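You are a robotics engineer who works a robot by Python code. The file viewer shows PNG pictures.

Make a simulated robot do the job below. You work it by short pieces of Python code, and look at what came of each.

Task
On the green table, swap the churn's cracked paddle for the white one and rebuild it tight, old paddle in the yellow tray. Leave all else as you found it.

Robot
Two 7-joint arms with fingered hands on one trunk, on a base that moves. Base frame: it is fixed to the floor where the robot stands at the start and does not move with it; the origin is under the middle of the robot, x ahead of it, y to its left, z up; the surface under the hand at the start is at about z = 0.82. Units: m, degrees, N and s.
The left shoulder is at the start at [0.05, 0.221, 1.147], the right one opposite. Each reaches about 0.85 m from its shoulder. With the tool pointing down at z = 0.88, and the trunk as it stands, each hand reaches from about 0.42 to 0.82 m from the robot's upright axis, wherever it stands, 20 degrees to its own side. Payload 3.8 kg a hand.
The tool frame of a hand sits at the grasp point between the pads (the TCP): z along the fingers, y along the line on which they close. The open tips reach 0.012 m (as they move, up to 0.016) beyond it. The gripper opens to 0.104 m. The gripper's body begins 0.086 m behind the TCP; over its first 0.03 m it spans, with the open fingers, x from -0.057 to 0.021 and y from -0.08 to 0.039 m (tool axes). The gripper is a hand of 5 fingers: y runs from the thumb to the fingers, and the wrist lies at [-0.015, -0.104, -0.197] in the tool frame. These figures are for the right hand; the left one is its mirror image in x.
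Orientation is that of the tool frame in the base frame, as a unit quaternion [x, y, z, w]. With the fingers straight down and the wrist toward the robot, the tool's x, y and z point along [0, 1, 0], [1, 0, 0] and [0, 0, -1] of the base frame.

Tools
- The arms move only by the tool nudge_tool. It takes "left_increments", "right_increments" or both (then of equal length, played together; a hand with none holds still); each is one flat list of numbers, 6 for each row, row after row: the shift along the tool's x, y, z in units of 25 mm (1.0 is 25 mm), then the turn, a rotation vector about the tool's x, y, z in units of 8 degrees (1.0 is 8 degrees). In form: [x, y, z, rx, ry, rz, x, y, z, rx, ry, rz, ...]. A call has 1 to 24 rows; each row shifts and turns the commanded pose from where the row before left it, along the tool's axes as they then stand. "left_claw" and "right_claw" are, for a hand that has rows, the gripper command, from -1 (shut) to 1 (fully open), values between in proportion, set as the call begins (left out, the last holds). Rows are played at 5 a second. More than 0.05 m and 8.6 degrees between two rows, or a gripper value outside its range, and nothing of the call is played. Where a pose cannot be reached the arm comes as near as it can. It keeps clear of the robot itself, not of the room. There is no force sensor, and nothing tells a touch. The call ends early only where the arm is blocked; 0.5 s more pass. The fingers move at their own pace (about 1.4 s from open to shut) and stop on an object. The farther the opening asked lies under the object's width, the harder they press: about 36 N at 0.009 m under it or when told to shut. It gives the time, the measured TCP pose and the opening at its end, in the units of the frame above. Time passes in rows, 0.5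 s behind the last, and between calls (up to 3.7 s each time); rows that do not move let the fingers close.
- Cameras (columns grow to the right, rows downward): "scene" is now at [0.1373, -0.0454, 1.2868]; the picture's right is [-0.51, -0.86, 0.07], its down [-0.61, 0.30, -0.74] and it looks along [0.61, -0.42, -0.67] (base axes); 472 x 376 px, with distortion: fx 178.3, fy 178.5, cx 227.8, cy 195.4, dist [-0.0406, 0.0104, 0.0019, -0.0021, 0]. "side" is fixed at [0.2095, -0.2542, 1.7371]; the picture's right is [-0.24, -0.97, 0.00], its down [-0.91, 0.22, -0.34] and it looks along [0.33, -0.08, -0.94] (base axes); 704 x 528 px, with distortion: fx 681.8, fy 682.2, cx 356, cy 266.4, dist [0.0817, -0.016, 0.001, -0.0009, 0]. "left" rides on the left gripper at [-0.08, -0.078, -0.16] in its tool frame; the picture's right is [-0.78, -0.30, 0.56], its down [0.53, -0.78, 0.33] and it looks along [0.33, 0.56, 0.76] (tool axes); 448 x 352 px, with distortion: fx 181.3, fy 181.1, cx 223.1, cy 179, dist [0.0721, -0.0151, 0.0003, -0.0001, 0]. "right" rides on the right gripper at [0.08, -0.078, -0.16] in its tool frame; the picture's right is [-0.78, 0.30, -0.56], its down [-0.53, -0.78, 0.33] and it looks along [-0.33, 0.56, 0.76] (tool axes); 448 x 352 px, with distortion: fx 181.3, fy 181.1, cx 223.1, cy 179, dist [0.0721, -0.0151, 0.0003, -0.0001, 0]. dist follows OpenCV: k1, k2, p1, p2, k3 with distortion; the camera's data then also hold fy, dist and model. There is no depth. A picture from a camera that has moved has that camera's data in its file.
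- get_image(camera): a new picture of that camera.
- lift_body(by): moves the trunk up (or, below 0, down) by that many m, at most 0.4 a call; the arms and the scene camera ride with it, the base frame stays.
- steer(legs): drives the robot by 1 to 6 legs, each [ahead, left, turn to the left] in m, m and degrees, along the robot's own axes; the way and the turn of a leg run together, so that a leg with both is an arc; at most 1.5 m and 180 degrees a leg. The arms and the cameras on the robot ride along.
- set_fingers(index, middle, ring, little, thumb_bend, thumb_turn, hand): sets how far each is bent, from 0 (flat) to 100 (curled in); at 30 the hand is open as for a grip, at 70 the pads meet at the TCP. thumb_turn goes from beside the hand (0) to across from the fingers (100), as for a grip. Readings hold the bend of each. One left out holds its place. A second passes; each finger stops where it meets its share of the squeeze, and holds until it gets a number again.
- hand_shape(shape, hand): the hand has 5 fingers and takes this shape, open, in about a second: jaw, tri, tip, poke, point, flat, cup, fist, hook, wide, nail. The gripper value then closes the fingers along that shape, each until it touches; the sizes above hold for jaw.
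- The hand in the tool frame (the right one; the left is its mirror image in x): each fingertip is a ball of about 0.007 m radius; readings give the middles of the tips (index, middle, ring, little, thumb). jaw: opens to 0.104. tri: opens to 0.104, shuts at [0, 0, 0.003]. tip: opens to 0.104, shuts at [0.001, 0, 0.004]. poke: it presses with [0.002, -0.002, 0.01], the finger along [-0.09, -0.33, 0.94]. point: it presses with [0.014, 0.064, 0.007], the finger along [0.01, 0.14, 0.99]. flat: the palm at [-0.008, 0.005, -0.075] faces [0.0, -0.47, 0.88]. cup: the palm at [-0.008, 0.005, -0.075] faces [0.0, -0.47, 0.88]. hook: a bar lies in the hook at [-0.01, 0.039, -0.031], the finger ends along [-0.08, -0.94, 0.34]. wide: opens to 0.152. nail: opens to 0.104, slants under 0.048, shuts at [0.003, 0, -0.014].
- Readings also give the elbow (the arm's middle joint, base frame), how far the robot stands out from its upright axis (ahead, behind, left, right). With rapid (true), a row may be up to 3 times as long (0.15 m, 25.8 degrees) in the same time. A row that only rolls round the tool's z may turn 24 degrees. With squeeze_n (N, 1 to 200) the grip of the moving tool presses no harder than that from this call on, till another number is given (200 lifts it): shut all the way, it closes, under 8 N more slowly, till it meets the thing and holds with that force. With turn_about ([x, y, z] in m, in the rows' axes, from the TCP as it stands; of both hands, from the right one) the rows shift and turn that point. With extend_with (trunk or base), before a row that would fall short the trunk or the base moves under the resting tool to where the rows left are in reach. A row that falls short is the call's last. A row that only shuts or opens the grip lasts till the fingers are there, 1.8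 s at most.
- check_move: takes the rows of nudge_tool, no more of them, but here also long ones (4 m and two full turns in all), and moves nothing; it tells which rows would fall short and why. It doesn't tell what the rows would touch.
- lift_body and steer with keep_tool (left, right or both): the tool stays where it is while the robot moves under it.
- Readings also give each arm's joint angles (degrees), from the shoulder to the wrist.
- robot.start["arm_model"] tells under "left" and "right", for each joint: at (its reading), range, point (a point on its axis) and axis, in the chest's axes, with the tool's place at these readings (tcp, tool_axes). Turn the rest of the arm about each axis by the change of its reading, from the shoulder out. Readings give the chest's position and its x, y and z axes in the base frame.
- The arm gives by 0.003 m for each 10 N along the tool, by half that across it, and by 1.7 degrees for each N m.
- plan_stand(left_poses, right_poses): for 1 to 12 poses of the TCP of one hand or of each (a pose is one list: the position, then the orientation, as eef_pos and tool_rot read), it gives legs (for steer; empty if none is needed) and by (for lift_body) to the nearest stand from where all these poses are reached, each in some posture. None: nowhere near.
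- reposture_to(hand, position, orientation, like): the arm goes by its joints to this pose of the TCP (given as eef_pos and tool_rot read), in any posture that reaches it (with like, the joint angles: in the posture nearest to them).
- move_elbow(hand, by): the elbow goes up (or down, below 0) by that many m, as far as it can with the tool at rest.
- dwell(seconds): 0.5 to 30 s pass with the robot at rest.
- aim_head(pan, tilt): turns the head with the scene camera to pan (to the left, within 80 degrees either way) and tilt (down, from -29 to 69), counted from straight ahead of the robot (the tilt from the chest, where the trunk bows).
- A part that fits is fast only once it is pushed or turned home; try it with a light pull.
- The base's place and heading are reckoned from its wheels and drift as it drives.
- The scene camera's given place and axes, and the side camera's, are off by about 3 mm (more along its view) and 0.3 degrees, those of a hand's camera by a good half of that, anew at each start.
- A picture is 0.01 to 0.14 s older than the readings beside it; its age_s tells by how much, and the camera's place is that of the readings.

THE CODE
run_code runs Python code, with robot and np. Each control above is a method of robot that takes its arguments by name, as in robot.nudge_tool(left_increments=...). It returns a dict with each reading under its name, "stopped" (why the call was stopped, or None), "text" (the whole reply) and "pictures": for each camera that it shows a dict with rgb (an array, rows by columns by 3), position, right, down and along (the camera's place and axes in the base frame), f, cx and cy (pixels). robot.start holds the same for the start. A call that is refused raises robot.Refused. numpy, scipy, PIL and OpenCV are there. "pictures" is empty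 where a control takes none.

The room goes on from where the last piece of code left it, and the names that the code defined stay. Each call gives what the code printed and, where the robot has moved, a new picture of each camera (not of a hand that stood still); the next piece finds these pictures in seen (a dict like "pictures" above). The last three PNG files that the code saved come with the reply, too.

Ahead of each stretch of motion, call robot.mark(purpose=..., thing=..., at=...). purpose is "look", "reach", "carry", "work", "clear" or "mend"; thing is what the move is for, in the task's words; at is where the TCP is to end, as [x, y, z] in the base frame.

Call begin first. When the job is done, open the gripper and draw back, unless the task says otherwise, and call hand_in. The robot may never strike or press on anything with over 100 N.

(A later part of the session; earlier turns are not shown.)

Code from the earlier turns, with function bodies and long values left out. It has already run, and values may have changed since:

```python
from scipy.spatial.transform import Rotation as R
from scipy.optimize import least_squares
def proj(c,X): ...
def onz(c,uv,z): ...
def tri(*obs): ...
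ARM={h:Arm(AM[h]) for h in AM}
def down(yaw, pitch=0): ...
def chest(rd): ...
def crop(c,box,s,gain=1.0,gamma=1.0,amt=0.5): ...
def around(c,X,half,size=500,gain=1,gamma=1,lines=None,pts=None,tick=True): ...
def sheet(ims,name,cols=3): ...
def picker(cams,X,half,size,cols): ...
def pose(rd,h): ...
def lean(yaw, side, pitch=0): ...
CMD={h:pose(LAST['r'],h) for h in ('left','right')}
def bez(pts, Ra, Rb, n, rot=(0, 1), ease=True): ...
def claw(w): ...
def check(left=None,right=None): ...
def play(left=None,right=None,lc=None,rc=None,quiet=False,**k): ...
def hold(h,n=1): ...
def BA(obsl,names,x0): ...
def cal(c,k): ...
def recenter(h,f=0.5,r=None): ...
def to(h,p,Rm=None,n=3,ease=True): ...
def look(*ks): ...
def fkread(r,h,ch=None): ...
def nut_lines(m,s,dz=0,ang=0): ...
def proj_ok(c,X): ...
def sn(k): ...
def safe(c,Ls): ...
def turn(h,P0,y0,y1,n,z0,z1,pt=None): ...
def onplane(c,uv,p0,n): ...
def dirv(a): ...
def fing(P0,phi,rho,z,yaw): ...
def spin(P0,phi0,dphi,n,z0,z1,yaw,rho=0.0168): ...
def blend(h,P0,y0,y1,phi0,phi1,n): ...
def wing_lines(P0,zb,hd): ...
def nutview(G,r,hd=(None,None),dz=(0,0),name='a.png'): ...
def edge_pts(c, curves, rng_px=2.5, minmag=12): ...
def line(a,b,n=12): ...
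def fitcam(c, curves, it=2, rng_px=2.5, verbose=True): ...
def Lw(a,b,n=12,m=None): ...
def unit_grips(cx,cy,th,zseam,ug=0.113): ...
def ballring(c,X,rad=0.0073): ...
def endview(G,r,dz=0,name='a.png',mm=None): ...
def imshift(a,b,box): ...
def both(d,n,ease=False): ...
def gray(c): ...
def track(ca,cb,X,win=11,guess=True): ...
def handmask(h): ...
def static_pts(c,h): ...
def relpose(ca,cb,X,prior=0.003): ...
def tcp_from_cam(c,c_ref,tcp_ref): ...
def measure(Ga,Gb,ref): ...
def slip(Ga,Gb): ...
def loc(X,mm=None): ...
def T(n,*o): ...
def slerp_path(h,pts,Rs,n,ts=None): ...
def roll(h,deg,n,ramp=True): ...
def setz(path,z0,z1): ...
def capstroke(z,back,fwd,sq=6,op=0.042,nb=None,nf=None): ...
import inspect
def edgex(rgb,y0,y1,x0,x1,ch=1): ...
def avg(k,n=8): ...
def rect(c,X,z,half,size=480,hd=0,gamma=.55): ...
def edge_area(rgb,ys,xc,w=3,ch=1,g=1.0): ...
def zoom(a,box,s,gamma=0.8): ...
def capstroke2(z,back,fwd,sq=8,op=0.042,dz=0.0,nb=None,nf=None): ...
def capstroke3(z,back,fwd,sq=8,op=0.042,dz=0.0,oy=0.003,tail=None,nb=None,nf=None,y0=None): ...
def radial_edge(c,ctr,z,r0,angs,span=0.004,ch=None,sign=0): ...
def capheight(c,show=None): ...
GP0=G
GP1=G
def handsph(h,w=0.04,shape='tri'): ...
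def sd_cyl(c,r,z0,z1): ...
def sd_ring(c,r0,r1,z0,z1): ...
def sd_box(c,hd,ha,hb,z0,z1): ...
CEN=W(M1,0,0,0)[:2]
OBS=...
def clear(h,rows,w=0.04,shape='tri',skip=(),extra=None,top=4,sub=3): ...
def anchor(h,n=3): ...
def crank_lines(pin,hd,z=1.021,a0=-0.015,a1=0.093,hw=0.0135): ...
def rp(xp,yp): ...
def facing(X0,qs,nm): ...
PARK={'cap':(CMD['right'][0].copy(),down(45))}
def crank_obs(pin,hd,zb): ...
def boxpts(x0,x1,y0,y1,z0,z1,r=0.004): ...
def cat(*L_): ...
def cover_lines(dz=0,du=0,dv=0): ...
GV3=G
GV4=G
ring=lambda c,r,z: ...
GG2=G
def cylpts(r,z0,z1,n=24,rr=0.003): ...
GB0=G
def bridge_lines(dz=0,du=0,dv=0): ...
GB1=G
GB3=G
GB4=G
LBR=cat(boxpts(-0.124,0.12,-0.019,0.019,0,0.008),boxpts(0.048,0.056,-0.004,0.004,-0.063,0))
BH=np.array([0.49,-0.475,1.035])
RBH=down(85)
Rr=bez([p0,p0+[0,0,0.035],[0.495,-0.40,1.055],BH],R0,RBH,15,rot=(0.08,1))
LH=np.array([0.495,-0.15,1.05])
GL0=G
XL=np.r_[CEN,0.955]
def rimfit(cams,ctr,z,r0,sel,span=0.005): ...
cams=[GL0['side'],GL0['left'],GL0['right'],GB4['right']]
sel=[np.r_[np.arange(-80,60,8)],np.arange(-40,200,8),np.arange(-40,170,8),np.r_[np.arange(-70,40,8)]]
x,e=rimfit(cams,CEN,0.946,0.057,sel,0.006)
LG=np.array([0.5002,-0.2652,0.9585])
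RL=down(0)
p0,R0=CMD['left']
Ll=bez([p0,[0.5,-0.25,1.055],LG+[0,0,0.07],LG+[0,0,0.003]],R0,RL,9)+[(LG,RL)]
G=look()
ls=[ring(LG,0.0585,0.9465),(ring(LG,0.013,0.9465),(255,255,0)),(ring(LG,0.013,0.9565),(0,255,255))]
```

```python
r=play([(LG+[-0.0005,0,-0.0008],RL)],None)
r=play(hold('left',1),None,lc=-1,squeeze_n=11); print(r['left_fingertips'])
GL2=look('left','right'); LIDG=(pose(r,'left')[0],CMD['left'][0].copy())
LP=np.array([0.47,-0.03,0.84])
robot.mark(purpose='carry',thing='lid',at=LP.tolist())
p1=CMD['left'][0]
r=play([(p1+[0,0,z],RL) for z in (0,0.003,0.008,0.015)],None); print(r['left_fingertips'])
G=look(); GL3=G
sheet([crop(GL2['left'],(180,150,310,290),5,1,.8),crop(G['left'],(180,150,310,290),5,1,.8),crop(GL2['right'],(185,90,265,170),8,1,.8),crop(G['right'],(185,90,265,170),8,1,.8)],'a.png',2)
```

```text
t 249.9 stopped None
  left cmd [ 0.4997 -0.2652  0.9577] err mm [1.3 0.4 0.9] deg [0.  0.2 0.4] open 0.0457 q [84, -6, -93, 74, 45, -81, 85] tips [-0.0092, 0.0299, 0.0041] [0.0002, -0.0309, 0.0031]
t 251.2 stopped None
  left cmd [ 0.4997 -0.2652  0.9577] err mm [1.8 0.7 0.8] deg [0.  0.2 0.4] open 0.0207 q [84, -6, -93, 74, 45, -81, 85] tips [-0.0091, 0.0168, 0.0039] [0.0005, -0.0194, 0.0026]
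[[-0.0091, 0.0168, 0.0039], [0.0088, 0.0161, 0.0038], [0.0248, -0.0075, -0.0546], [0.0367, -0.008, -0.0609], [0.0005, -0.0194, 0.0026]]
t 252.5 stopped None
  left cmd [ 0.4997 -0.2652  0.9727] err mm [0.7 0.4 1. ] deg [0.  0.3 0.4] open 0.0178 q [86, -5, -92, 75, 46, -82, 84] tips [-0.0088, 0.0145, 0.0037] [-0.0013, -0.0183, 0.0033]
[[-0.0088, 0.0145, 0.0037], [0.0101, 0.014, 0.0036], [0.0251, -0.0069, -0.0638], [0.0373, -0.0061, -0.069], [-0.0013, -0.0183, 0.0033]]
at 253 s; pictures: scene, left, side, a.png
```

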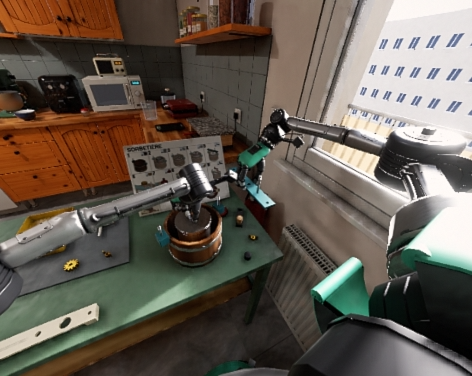

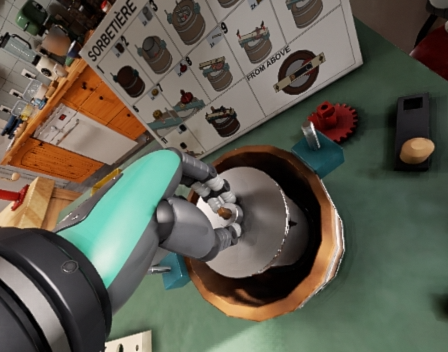

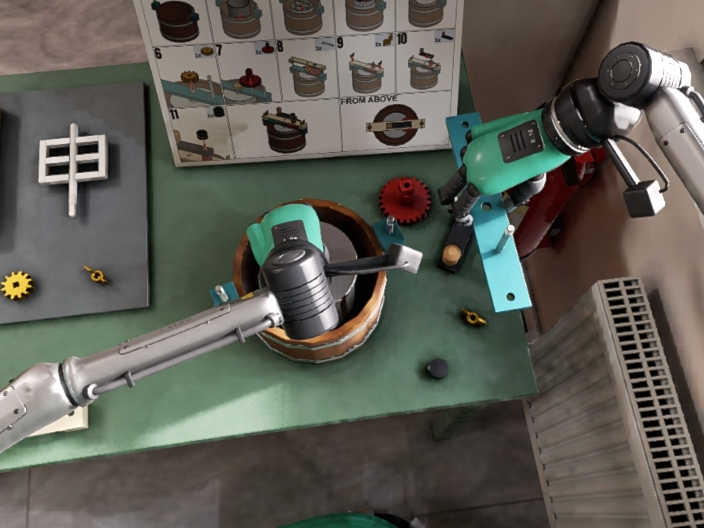

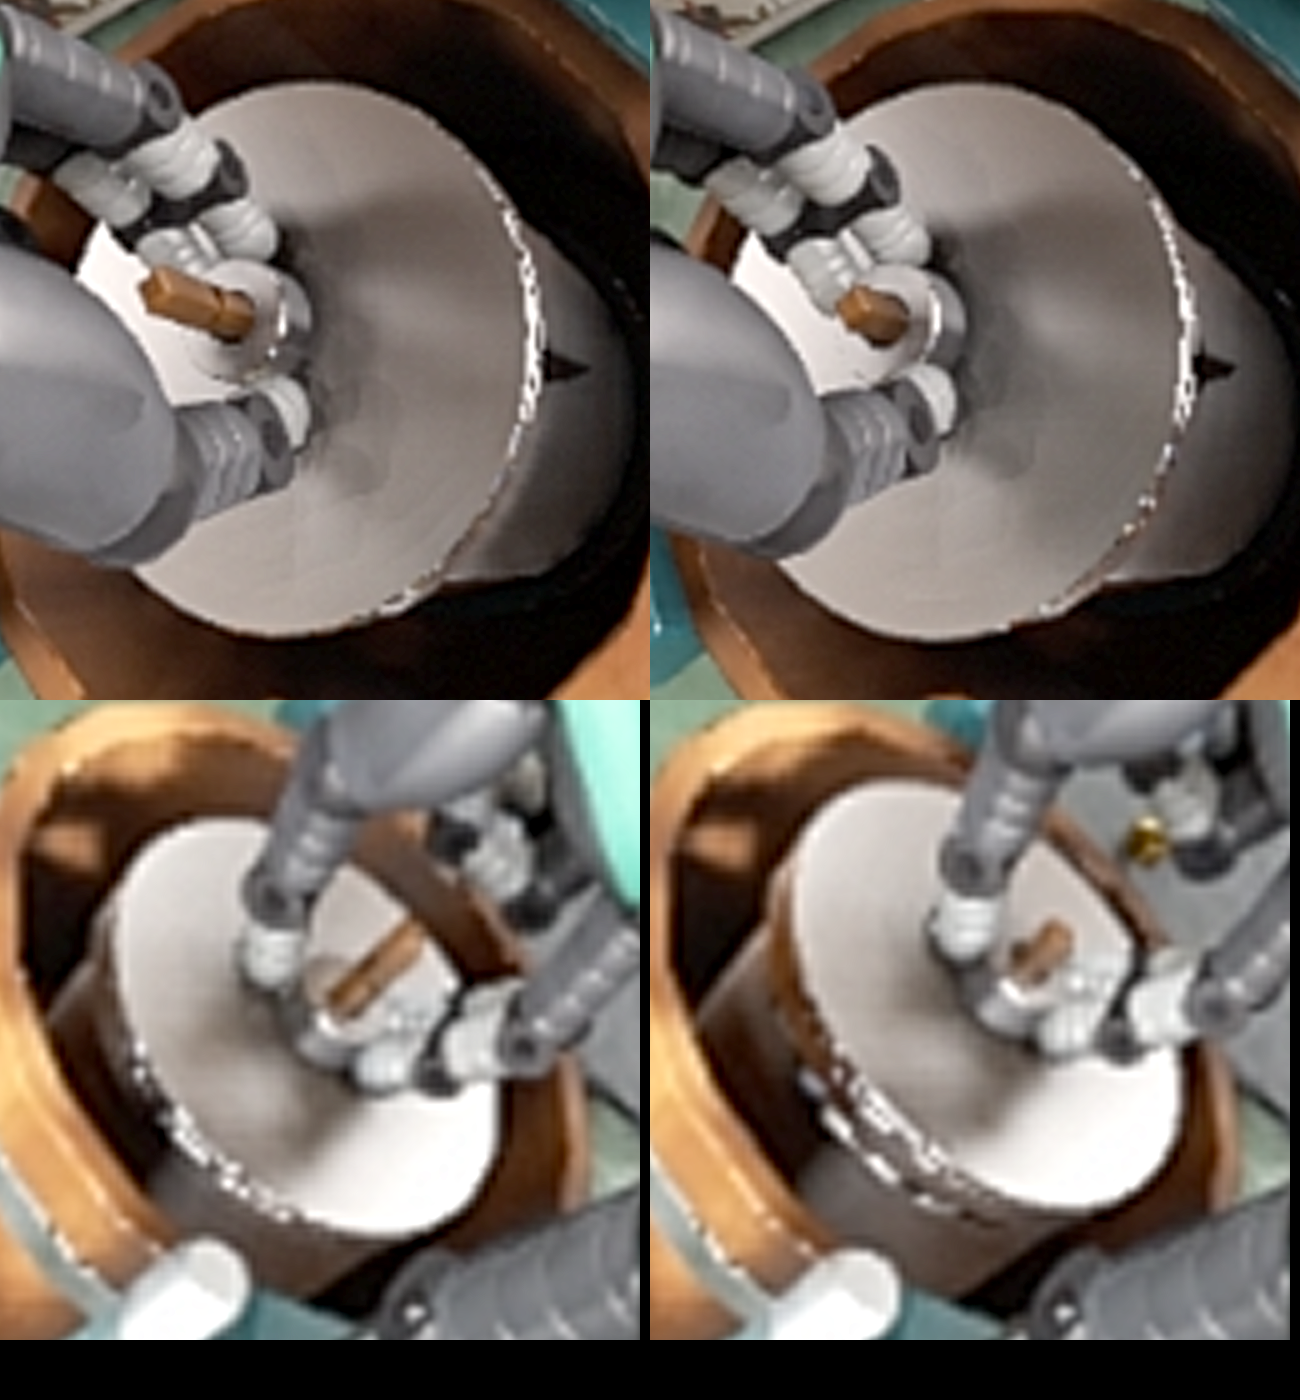

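```python
p1=LIDG[1]
r=play([(p1+[0,0,z],RL) for z in (0.023,0.034,0.047,0.06,0.068)],None); print(r['left_fingertips'])
G=look(); GL4=G
X1=np.r_[CEN,0.985]
z1=pose(r,'left')[0][2]-0.012
sheet([crop(G['left'],(180,150,310,290),5,1,.8),around(G['right'],X1,0.09,700,gamma=.7,lines=[ring(LG,0.0585,z1),ring(LG,0.0585,z1-0.01)]),around(G['scene'],X1,0.09,700,gamma=.7,lines=[ring(LG,0.0585,z1),ring(LG,0.0585,z1-0.01)])],'a.png',3)
```

```text
t 254.0 stopped None
  left cmd [ 0.4997 -0.2652  1.0257] err mm [-0.4  0.5 -0.6] deg [0.  0.2 0.4] open 0.017 q [89, -5, -87, 76, 49, -87, 82] tips [-0.0088, 0.0145, 0.0037] [-0.0013, -0.0183, 0.0033]
[[-0.0088, 0.0145, 0.0037], [0.0101, 0.014, 0.0036], [0.0255, -0.0048, -0.0654], [0.0368, -0.0052, -0.0701], [-0.0013, -0.0183, 0.0033]]
at 254 s; pictures: scene, left, side
```

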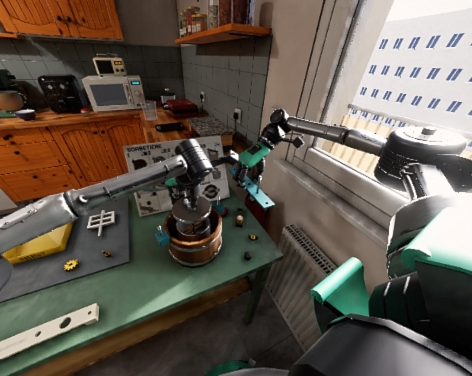

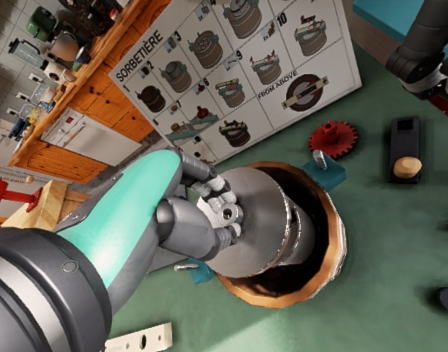

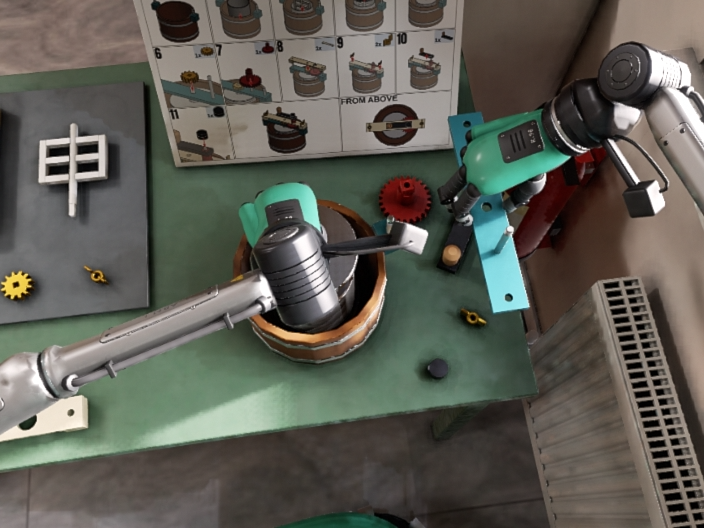

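```python
sheet([around(G['right'],X1,0.09,700,gamma=.7,lines=[ring(LG,0.0585,z1),ring(LG,0.0585,z1-0.01)]),around(G['scene'],X1,0.09,700,gamma=.7,lines=[ring(LG,0.0585,z1),ring(LG,0.0585,z1-0.01)])],'b.png',2)
```

```text
at 254 s; pictures: b.png
```

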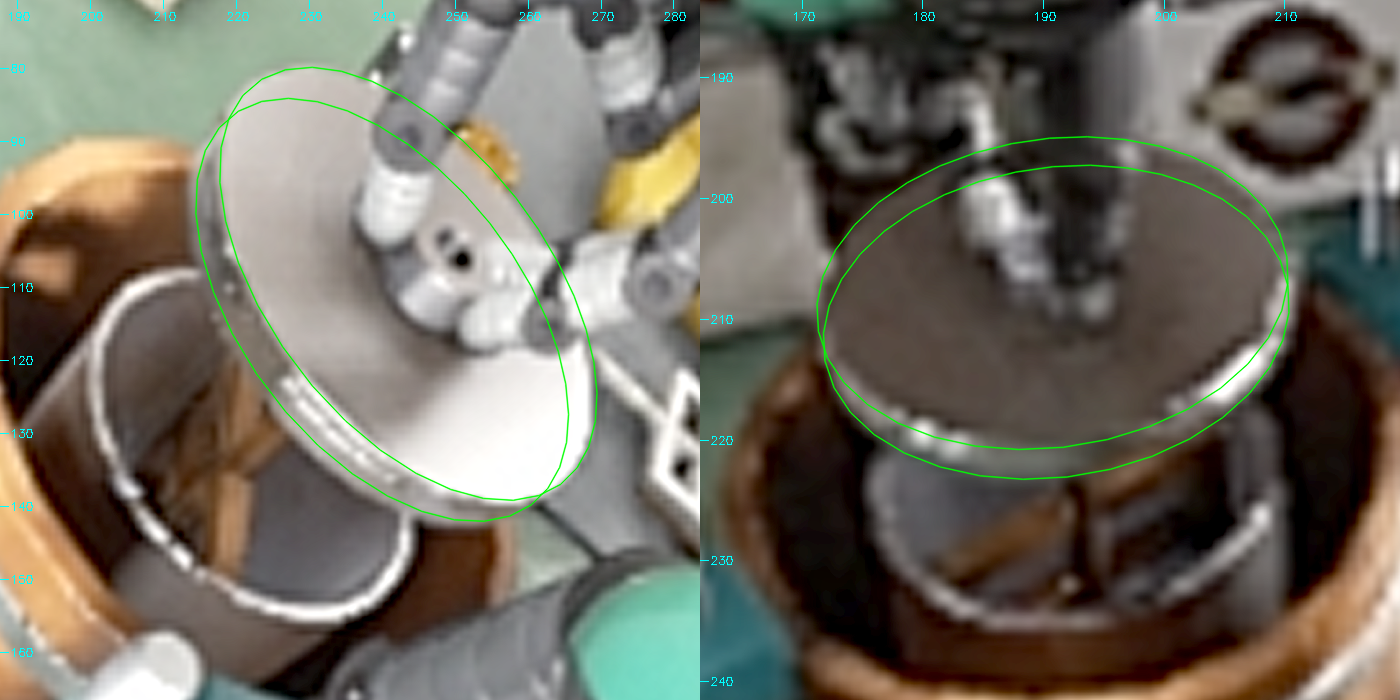

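```python
OBS['can']=sd_ring(CEN,0.05,0.054,0.82,0.9435)
LLD=cylpts(0.0585,0.012,0.023,36)
LP=np.array([0.468,-0.028,0.8435])
p0,R0=CMD['left']
Ll=bez([p0,p0+[0,0.0,0.035],[0.48,-0.10,1.07],[0.468,-0.01,1.06],LP+[0,0.005,0.09],LP+[0,0,0.008]],R0,RL,15)
clear('left',Ll,0.03,extra=LLD,top=6); clear('left',Ll[-6:],0.05,extra=LLD,top=6)
r=check(Ll,None)
r=play(Ll,None); print(r['left_fingertips'])
G=look(); GL5=G; GL5['side']=avg('side',4); GL5['right']=avg('right',3)
XC=np.r_[CEN,0.92]
sheet([around(GL5['side'],XC,0.075,800,gamma=.55),around(GL5['right'],XC,0.085,800,gamma=.6),around(G['scene'],XC,0.085,800,gamma=.6),crop(G['left'],(180,130,448,330),3,1,.8)],'a.png',2)
```

```text
left clear: [('studL', 15, 'LOAD', 6.3), ('coverP', 27, 'LOAD', 13.0), ('shaft', 31, 'LOAD', 0.0), ('lugL', 42, 'LOAD', 7.7), ('studR', 51, 'LOAD', 0.0), ('lugR', 63, 'LOAD', 0.0)]
left clear: [('coverP', 27, 'LOAD', 4.0), ('lugL', 50, 'LOAD', 0.0), ('studL', 62, 'LOAD', 0.0), ('nutL', 64, 'LOAD', 4.0), ('tub', 80, 'LOAD', 0.0), ('can', 119, 'LOAD', 0.0)]
{'left_increments': (15, np.float64(36.3), np.float64(0.0))}
every row is in reach
left fingertips at the last pose, as now bent (base frame): [[0.483, -0.037, 0.847], [0.481, -0.019, 0.847], [0.462, -0.003, 0.916], [0.462, 0.009, 0.921], [0.449, -0.029, 0.848]]
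t 258.1 stopped None
  left cmd [ 0.468  -0.028   0.8515] err mm [ 0.9 -0.3  1.9] deg [0.  0.2 0.4] open 0.0171 q [71, 39, -96, 110, 28, -71, 86] tips [-0.0088, 0.0145, 0.0037] [-0.0013, -0.0183, 0.0033]
[[-0.0088, 0.0145, 0.0037], [0.0097, 0.0132, 0.004], [0.0255, -0.0048, -0.0654], [0.0368, -0.0052, -0.0701], [-0.0013, -0.0183, 0.0033]]
at 258 s; pictures: scene, left, side, a.png
```

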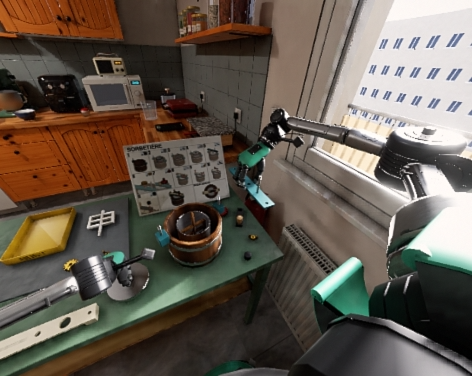

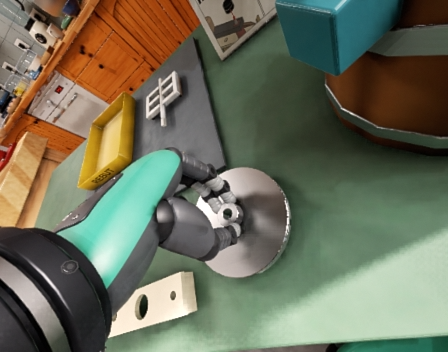

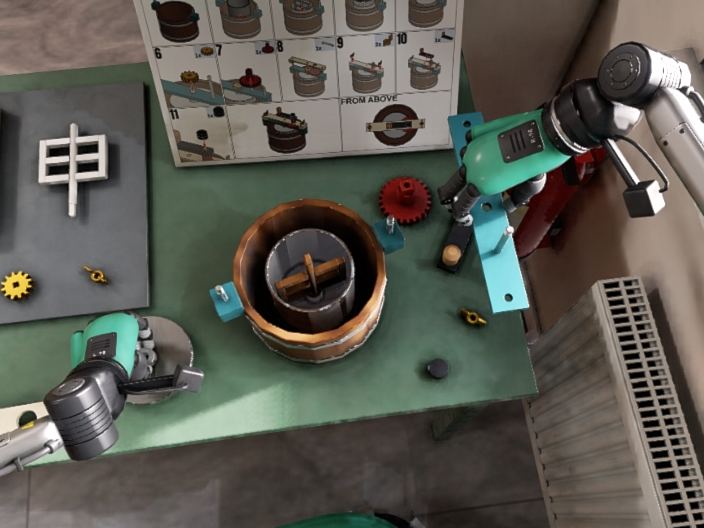

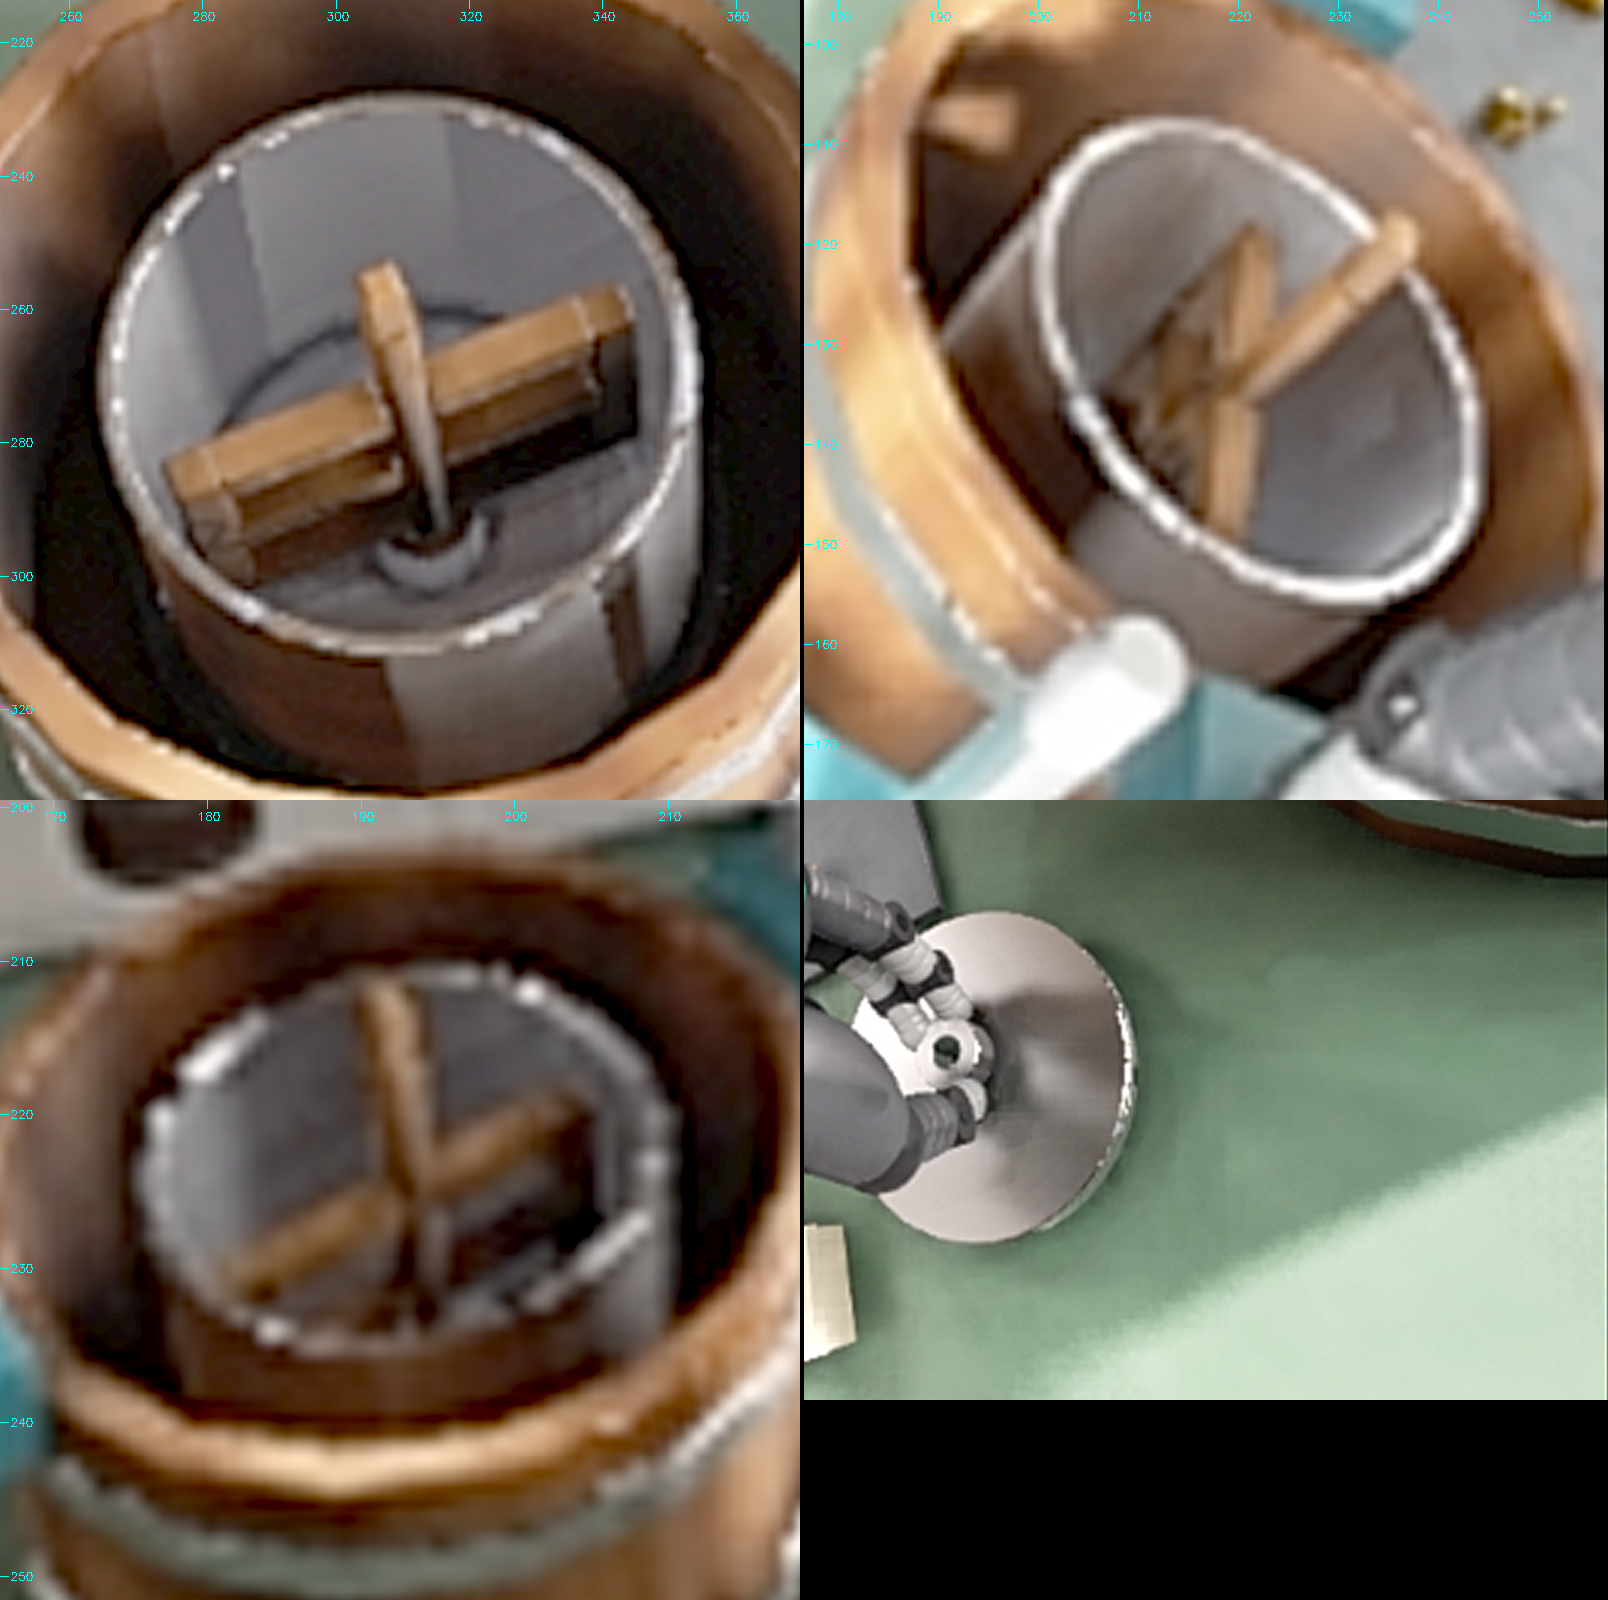

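```python
r=play(to('left',LP+[0,0,-0.0018],None,3),None); print(r['left_fingertips'])
G=look(); GL6=G; PARK['lid']=(pose(r,'left')[0],RL)
XW=np.array([0.76,0.025,0.86])
camsW=[GL5['side'],GB0['left'],GB1['left'],GB3['left'],GV3['left'],GL5['left']]
sheet([around(c,XW,0.085,640,gamma=.9) for c in camsW],'a.png',3)
sheet([crop(GL5['left'],(180,150,310,290),5,1,.8),crop(G['left'],(180,150,310,290),5,1,.8)],'b.png',2)
```

```text
t 259.0 stopped None
  left cmd [ 0.468  -0.028   0.8417] err mm [ 1.  -0.5  1.7] deg [-0.1  0.1  0.4] open 0.0172 q [71, 38, -98, 109, 27, -70, 87] tips [-0.0088, 0.0145, 0.0037] [-0.0002, -0.0191, 0.0029]
[[-0.0088, 0.0145, 0.0037], [0.0089, 0.0131, 0.0038], [0.0255, -0.0048, -0.0654], [0.0368, -0.0052, -0.0701], [-0.0002, -0.0191, 0.0029]]
at 259 s; pictures: scene, left, side, a.png, b.png
```

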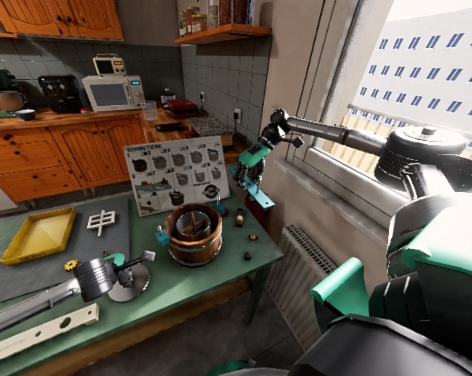

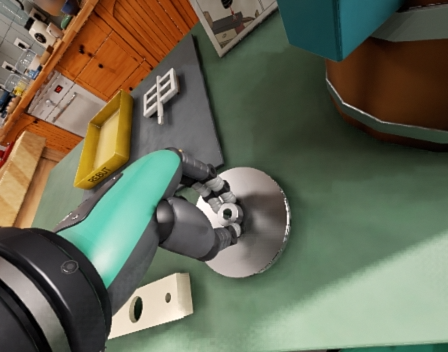

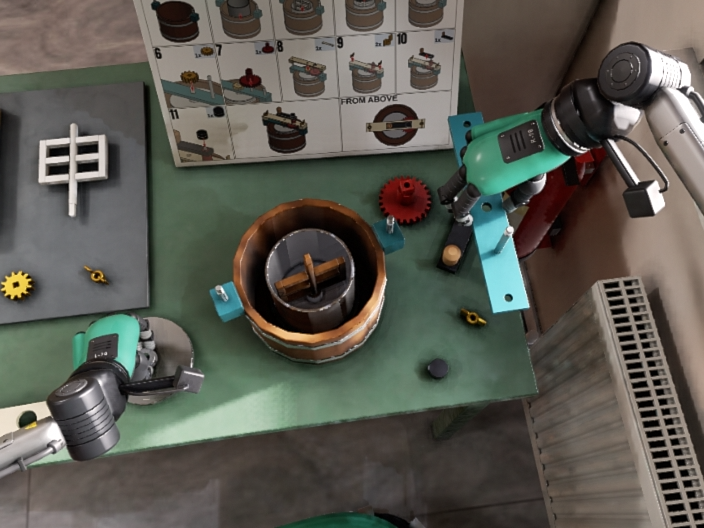

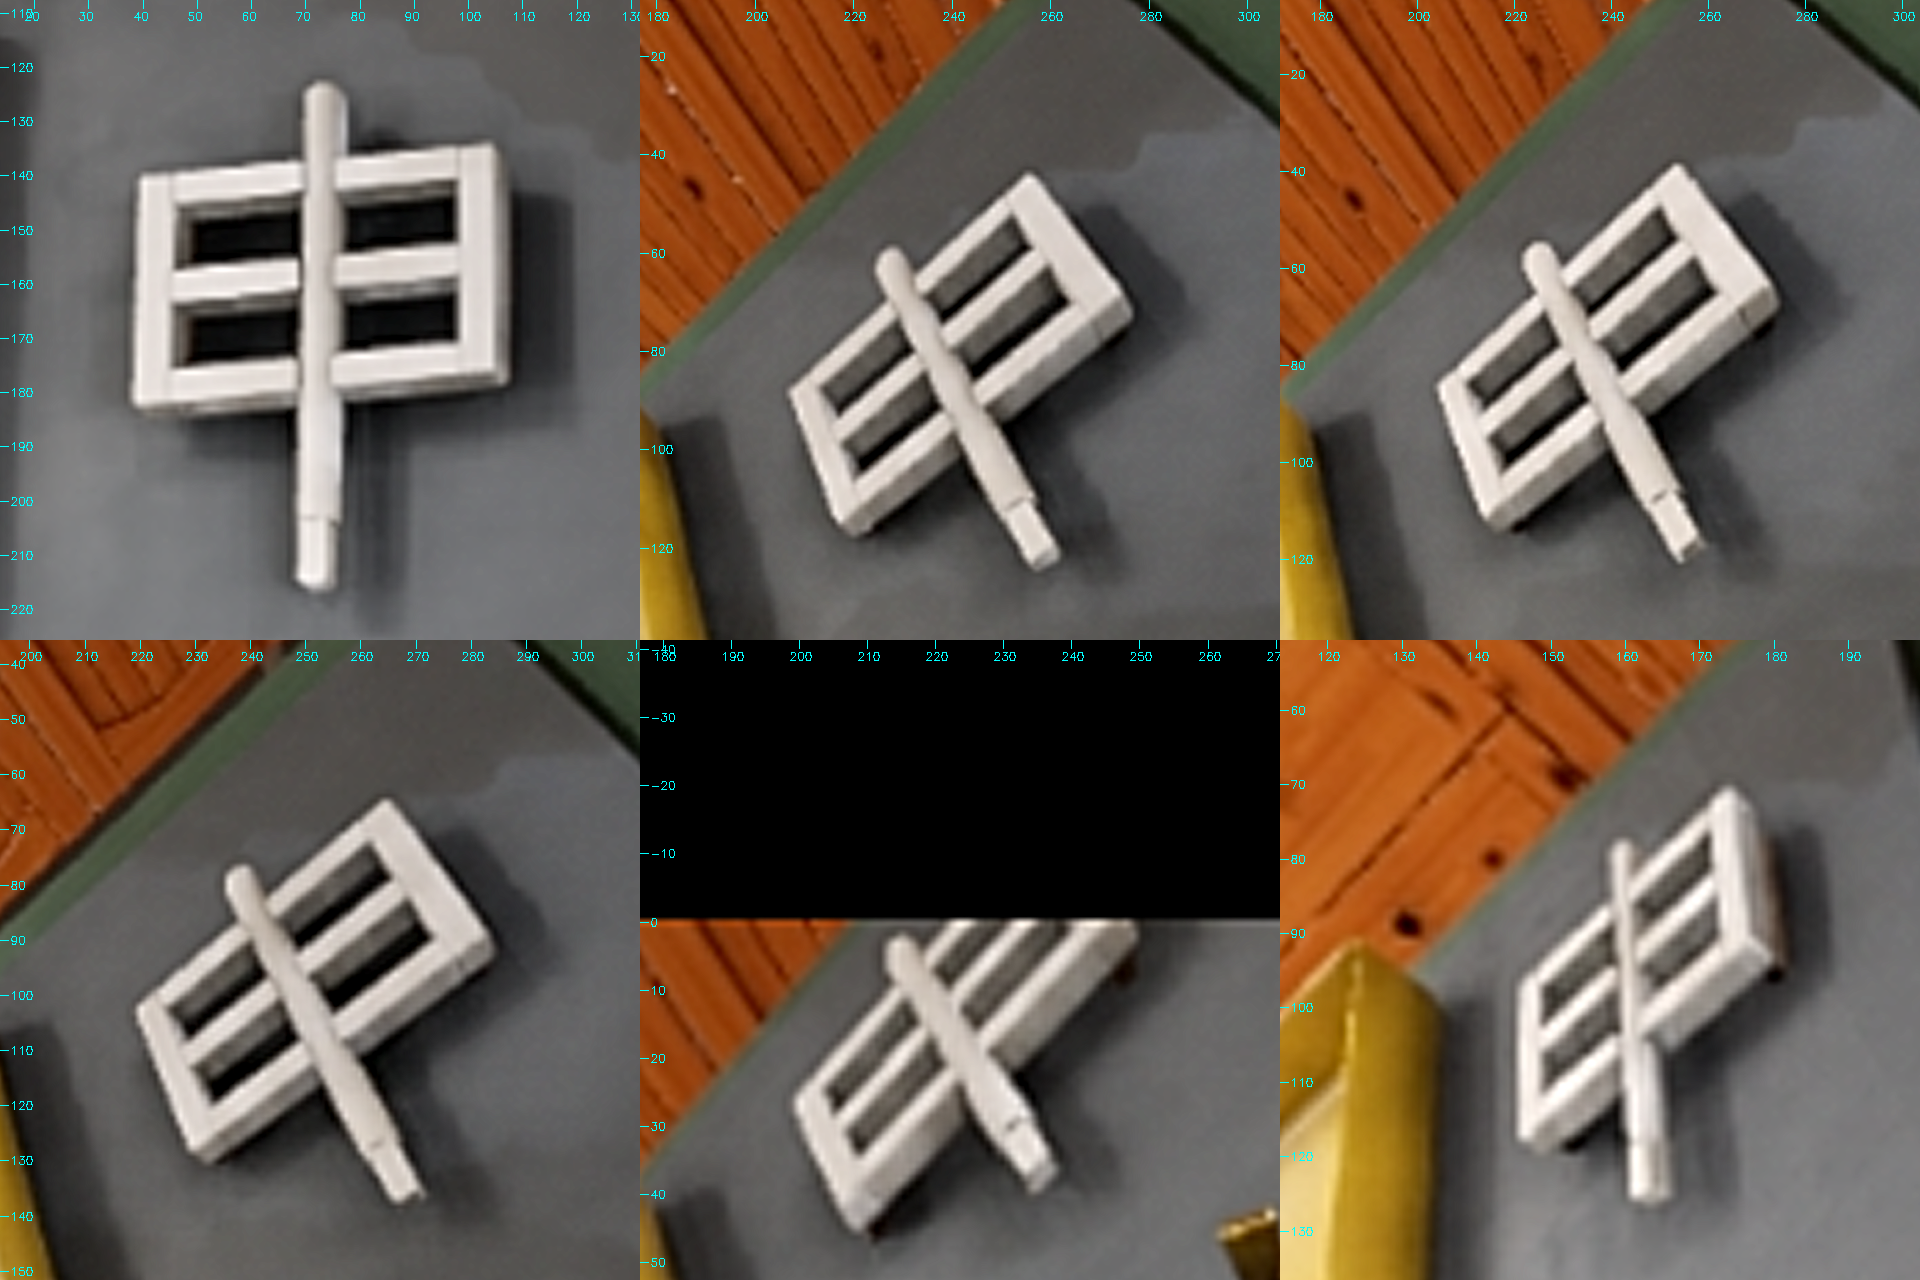

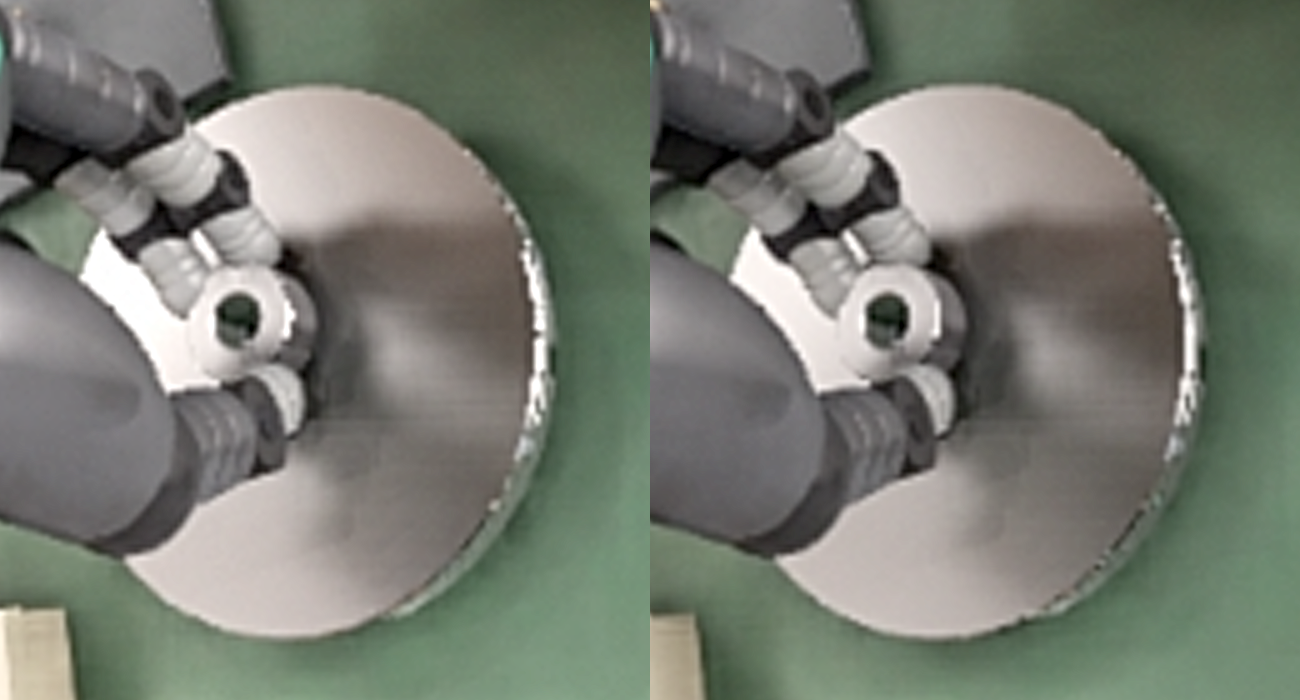

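```python
pk=picker(camsW,XW,0.085,640,3)
PW={'FL':[(140,176),(790,392),(137,1002),(1518,978)],'FR':[(495,145),(1030,173),(388,800),(1728,788)],'NR':[(505,372),(1123,297),(490,937),(1755,935)],'NL':[(135,405),(843,517),(197,1147),(1520,1128)],
'tip':[(325,88),(887,255),(237,873),(1621,846)],'end':[(316,583),(1043,557),(408,1192),(1651,1185),(1035,1175)],'sq':[(317,518),(1018,500),(375,1143),(1645,1140),(1012,1128)]}
WP={}
for k,v in PW.items():
    o=tri(*[pk(*q) for q in v]); print(k,o); WP[k]=o[0] if isinstance(o,tuple) else o
```

```text
FL (array([0.8252, 0.0725, 0.8461]), array([-0.2, -0.2,  0.4, -1.3, -0.1,  0.5,  0.1,  1.2]))
FR (array([ 0.8153, -0.0185,  0.8438]), array([-0.7, -0.2,  0.4, -0.2, -0.1, -0.3,  0.5,  0.6]))
NR (array([ 0.7485, -0.0109,  0.8407]), array([-1.3, -0.6,  0.9, -0.5, -0.1, -0.6,  0.8,  1.5]))
NL (array([0.7562, 0.0798, 0.8461]), array([ 0. , -0. ,  0. , -0.5, -0.1, -0.5,  0. ,  1.4]))
tip (array([0.8435, 0.0236, 0.8432]), array([-0.6, -0.1,  0.4, -0.3, -0. , -0.4,  0.4,  0.7]))
end (array([0.6976, 0.0428, 0.8409]), array([-0.8, -0.4,  0.2, -1.4,  0. ,  0. , -0.4,  1.6,  1.1,  0.5]))
sq (array([0.7147, 0.0401, 0.8438]), array([-1. , -0.4, -0. , -0.3,  1. , -0.8, -1. ,  0.3,  1.1,  1. ]))
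at 259 s; pictures: none, as the robot has not moved
```

```python
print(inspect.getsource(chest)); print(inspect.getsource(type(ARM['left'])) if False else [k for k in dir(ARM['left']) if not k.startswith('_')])
XT=np.array([0.81,0.22,0.85])
camsT=[GV3['left'],GV4['left'],GG2['left'],GL5['left'],GL5['scene'],GV3['right']]
sheet([around(c,XT,0.15,640,gamma=.8) for c in camsT],'a.png',3)
```

```text
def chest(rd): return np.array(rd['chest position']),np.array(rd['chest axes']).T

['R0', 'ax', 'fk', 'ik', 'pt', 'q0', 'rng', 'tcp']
at 259 s; pictures: a.png
```

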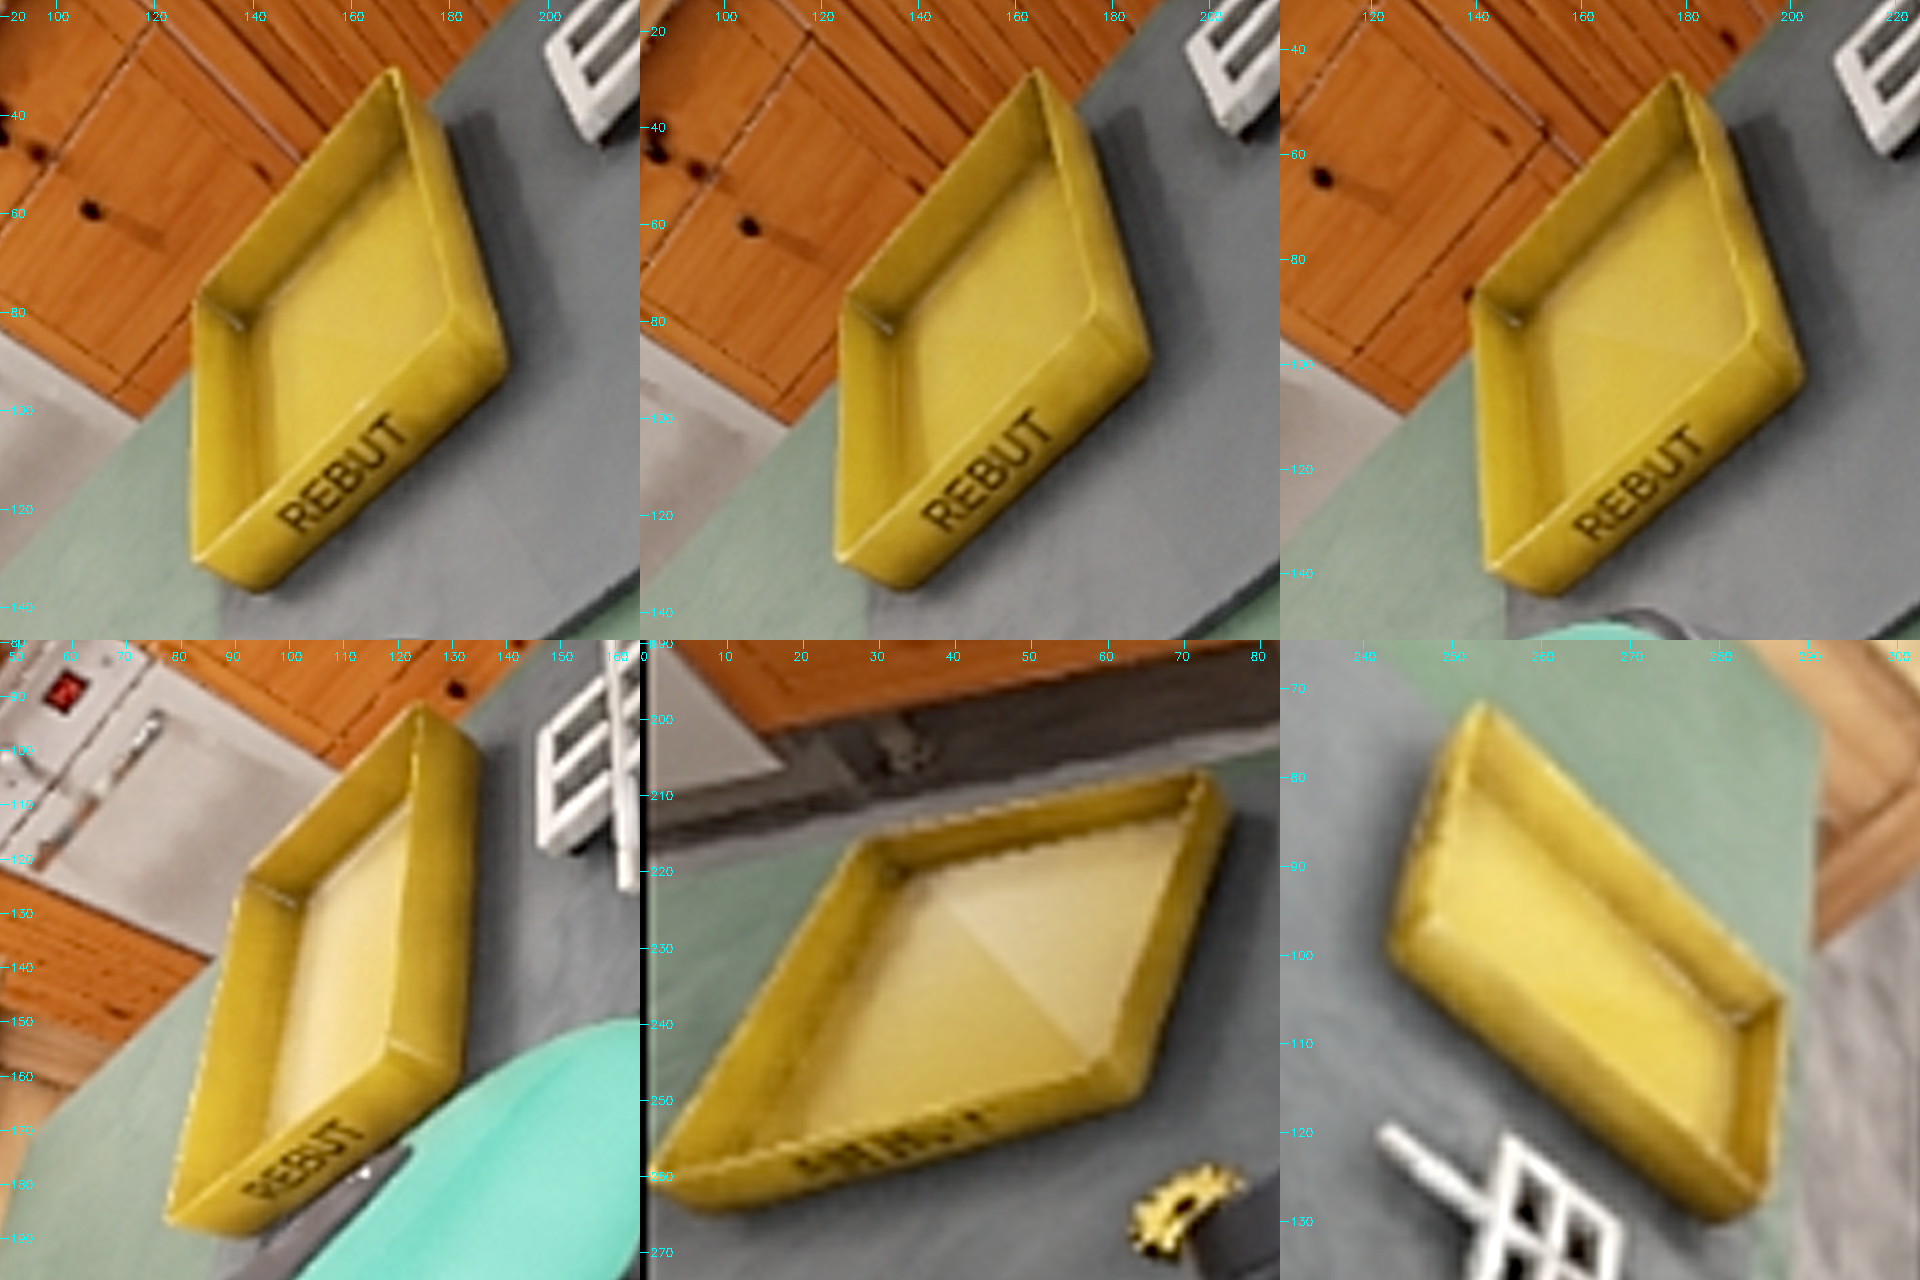

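```python
pk=picker(camsT,XT,0.15,640,3)
PTr={'FR':[(395,67),(1036,68),(1675,72),(420,703),(1202,768),(1765,1195)],'FL':[(195,297),(845,295),(1475,293),(243,880),(862,838),(1783,997)],'NL':[(193,560),(836,558),(1487,571),(166,1220),(644,1172),(1484,701)],'NR':[(450,314),(1094,307),(1753,325),(390,1040),(1103,1058),(1433,918)]}
TR={}
for k,v in PTr.items():
    o=tri(*[pk(*q) for q in v]); print(k,o); TR[k]=o[0]
ctr=np.mean(list(TR.values()),0); ax=(TR['FR']+TR['FL']-TR['NR']-TR['NL'])/2; print(ctr,np.linalg.norm(ax),np.degrees(np.arctan2(ax[1],ax[0])),np.linalg.norm((TR['FL']+TR['NL']-TR['FR']-TR['NR'])/2))
def P7(p,Rm): return list(map(float,np.r_[p,R.from_matrix(Rm).as_quat()]))
print(lean(-97.5,45).round(2))
pick=P7([0.728,0.039,0.843],lean(-97.5,45))
for nm,ps in (('pick',[pick]),('tray90',[P7([0.775,0.23,0.845],lean(-97.5,45))]),('tray65',[P7([0.775,0.21,0.845],lean(-70,45))]),('tray45',[P7([0.775,0.19,0.845],lean(-50,45))])):
    o=robot.plan_stand(left_poses=ps); print(nm,o['text'][:300])
```

```text
FR (array([0.9024, 0.128 , 0.862 ]), array([ 0.3,  0.7,  0.3, -0.1,  0.2, -0.8, -0.3, -0.4, -1. ,  0.8,  0.2,
        0.4]))
FL (array([0.9225, 0.2798, 0.8621]), array([ 1.5, -0.3,  0.2,  0. , -0.1, -0.6,  0. , -0.6, -1.9,  1. ,  0.4,
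       -0.1]))
NL (array([0.714 , 0.3059, 0.8622]), array([ 1.1, -0.2,  0.6, -0.6,  0.1, -1.3, -0.7, -0.1, -1.8,  2.1,  0.5,
        1. ]))
NR (array([0.7023, 0.1557, 0.8583]), array([ 1.3, -0. ,  0.2, -0.4, -0.2, -0.1, -0.2,  0.2, -1.6,  0.6,  1. ,
        0.5]))
[0.8103  0.21735 0.86115] 0.20607120128732198 -7.50093583083815 0.1518479831937191
[[ 0.7  -0.13  0.7 ]
 [-0.09 -0.99 -0.09]
 [ 0.71  0.   -0.71]]
pick legs: [[0.075, 0.0, 0.0]]
by: -0.1
tray90 legs: [[0.15, 0.075, 0.0]]
by: -0.1
tray65 legs: [[0.075, 0.0, 0.0]]
by: -0.2
tray45 legs: [[0.075, 0.0, 0.0]]
by: -0.1
at 259 s; pictures: scene, side
```

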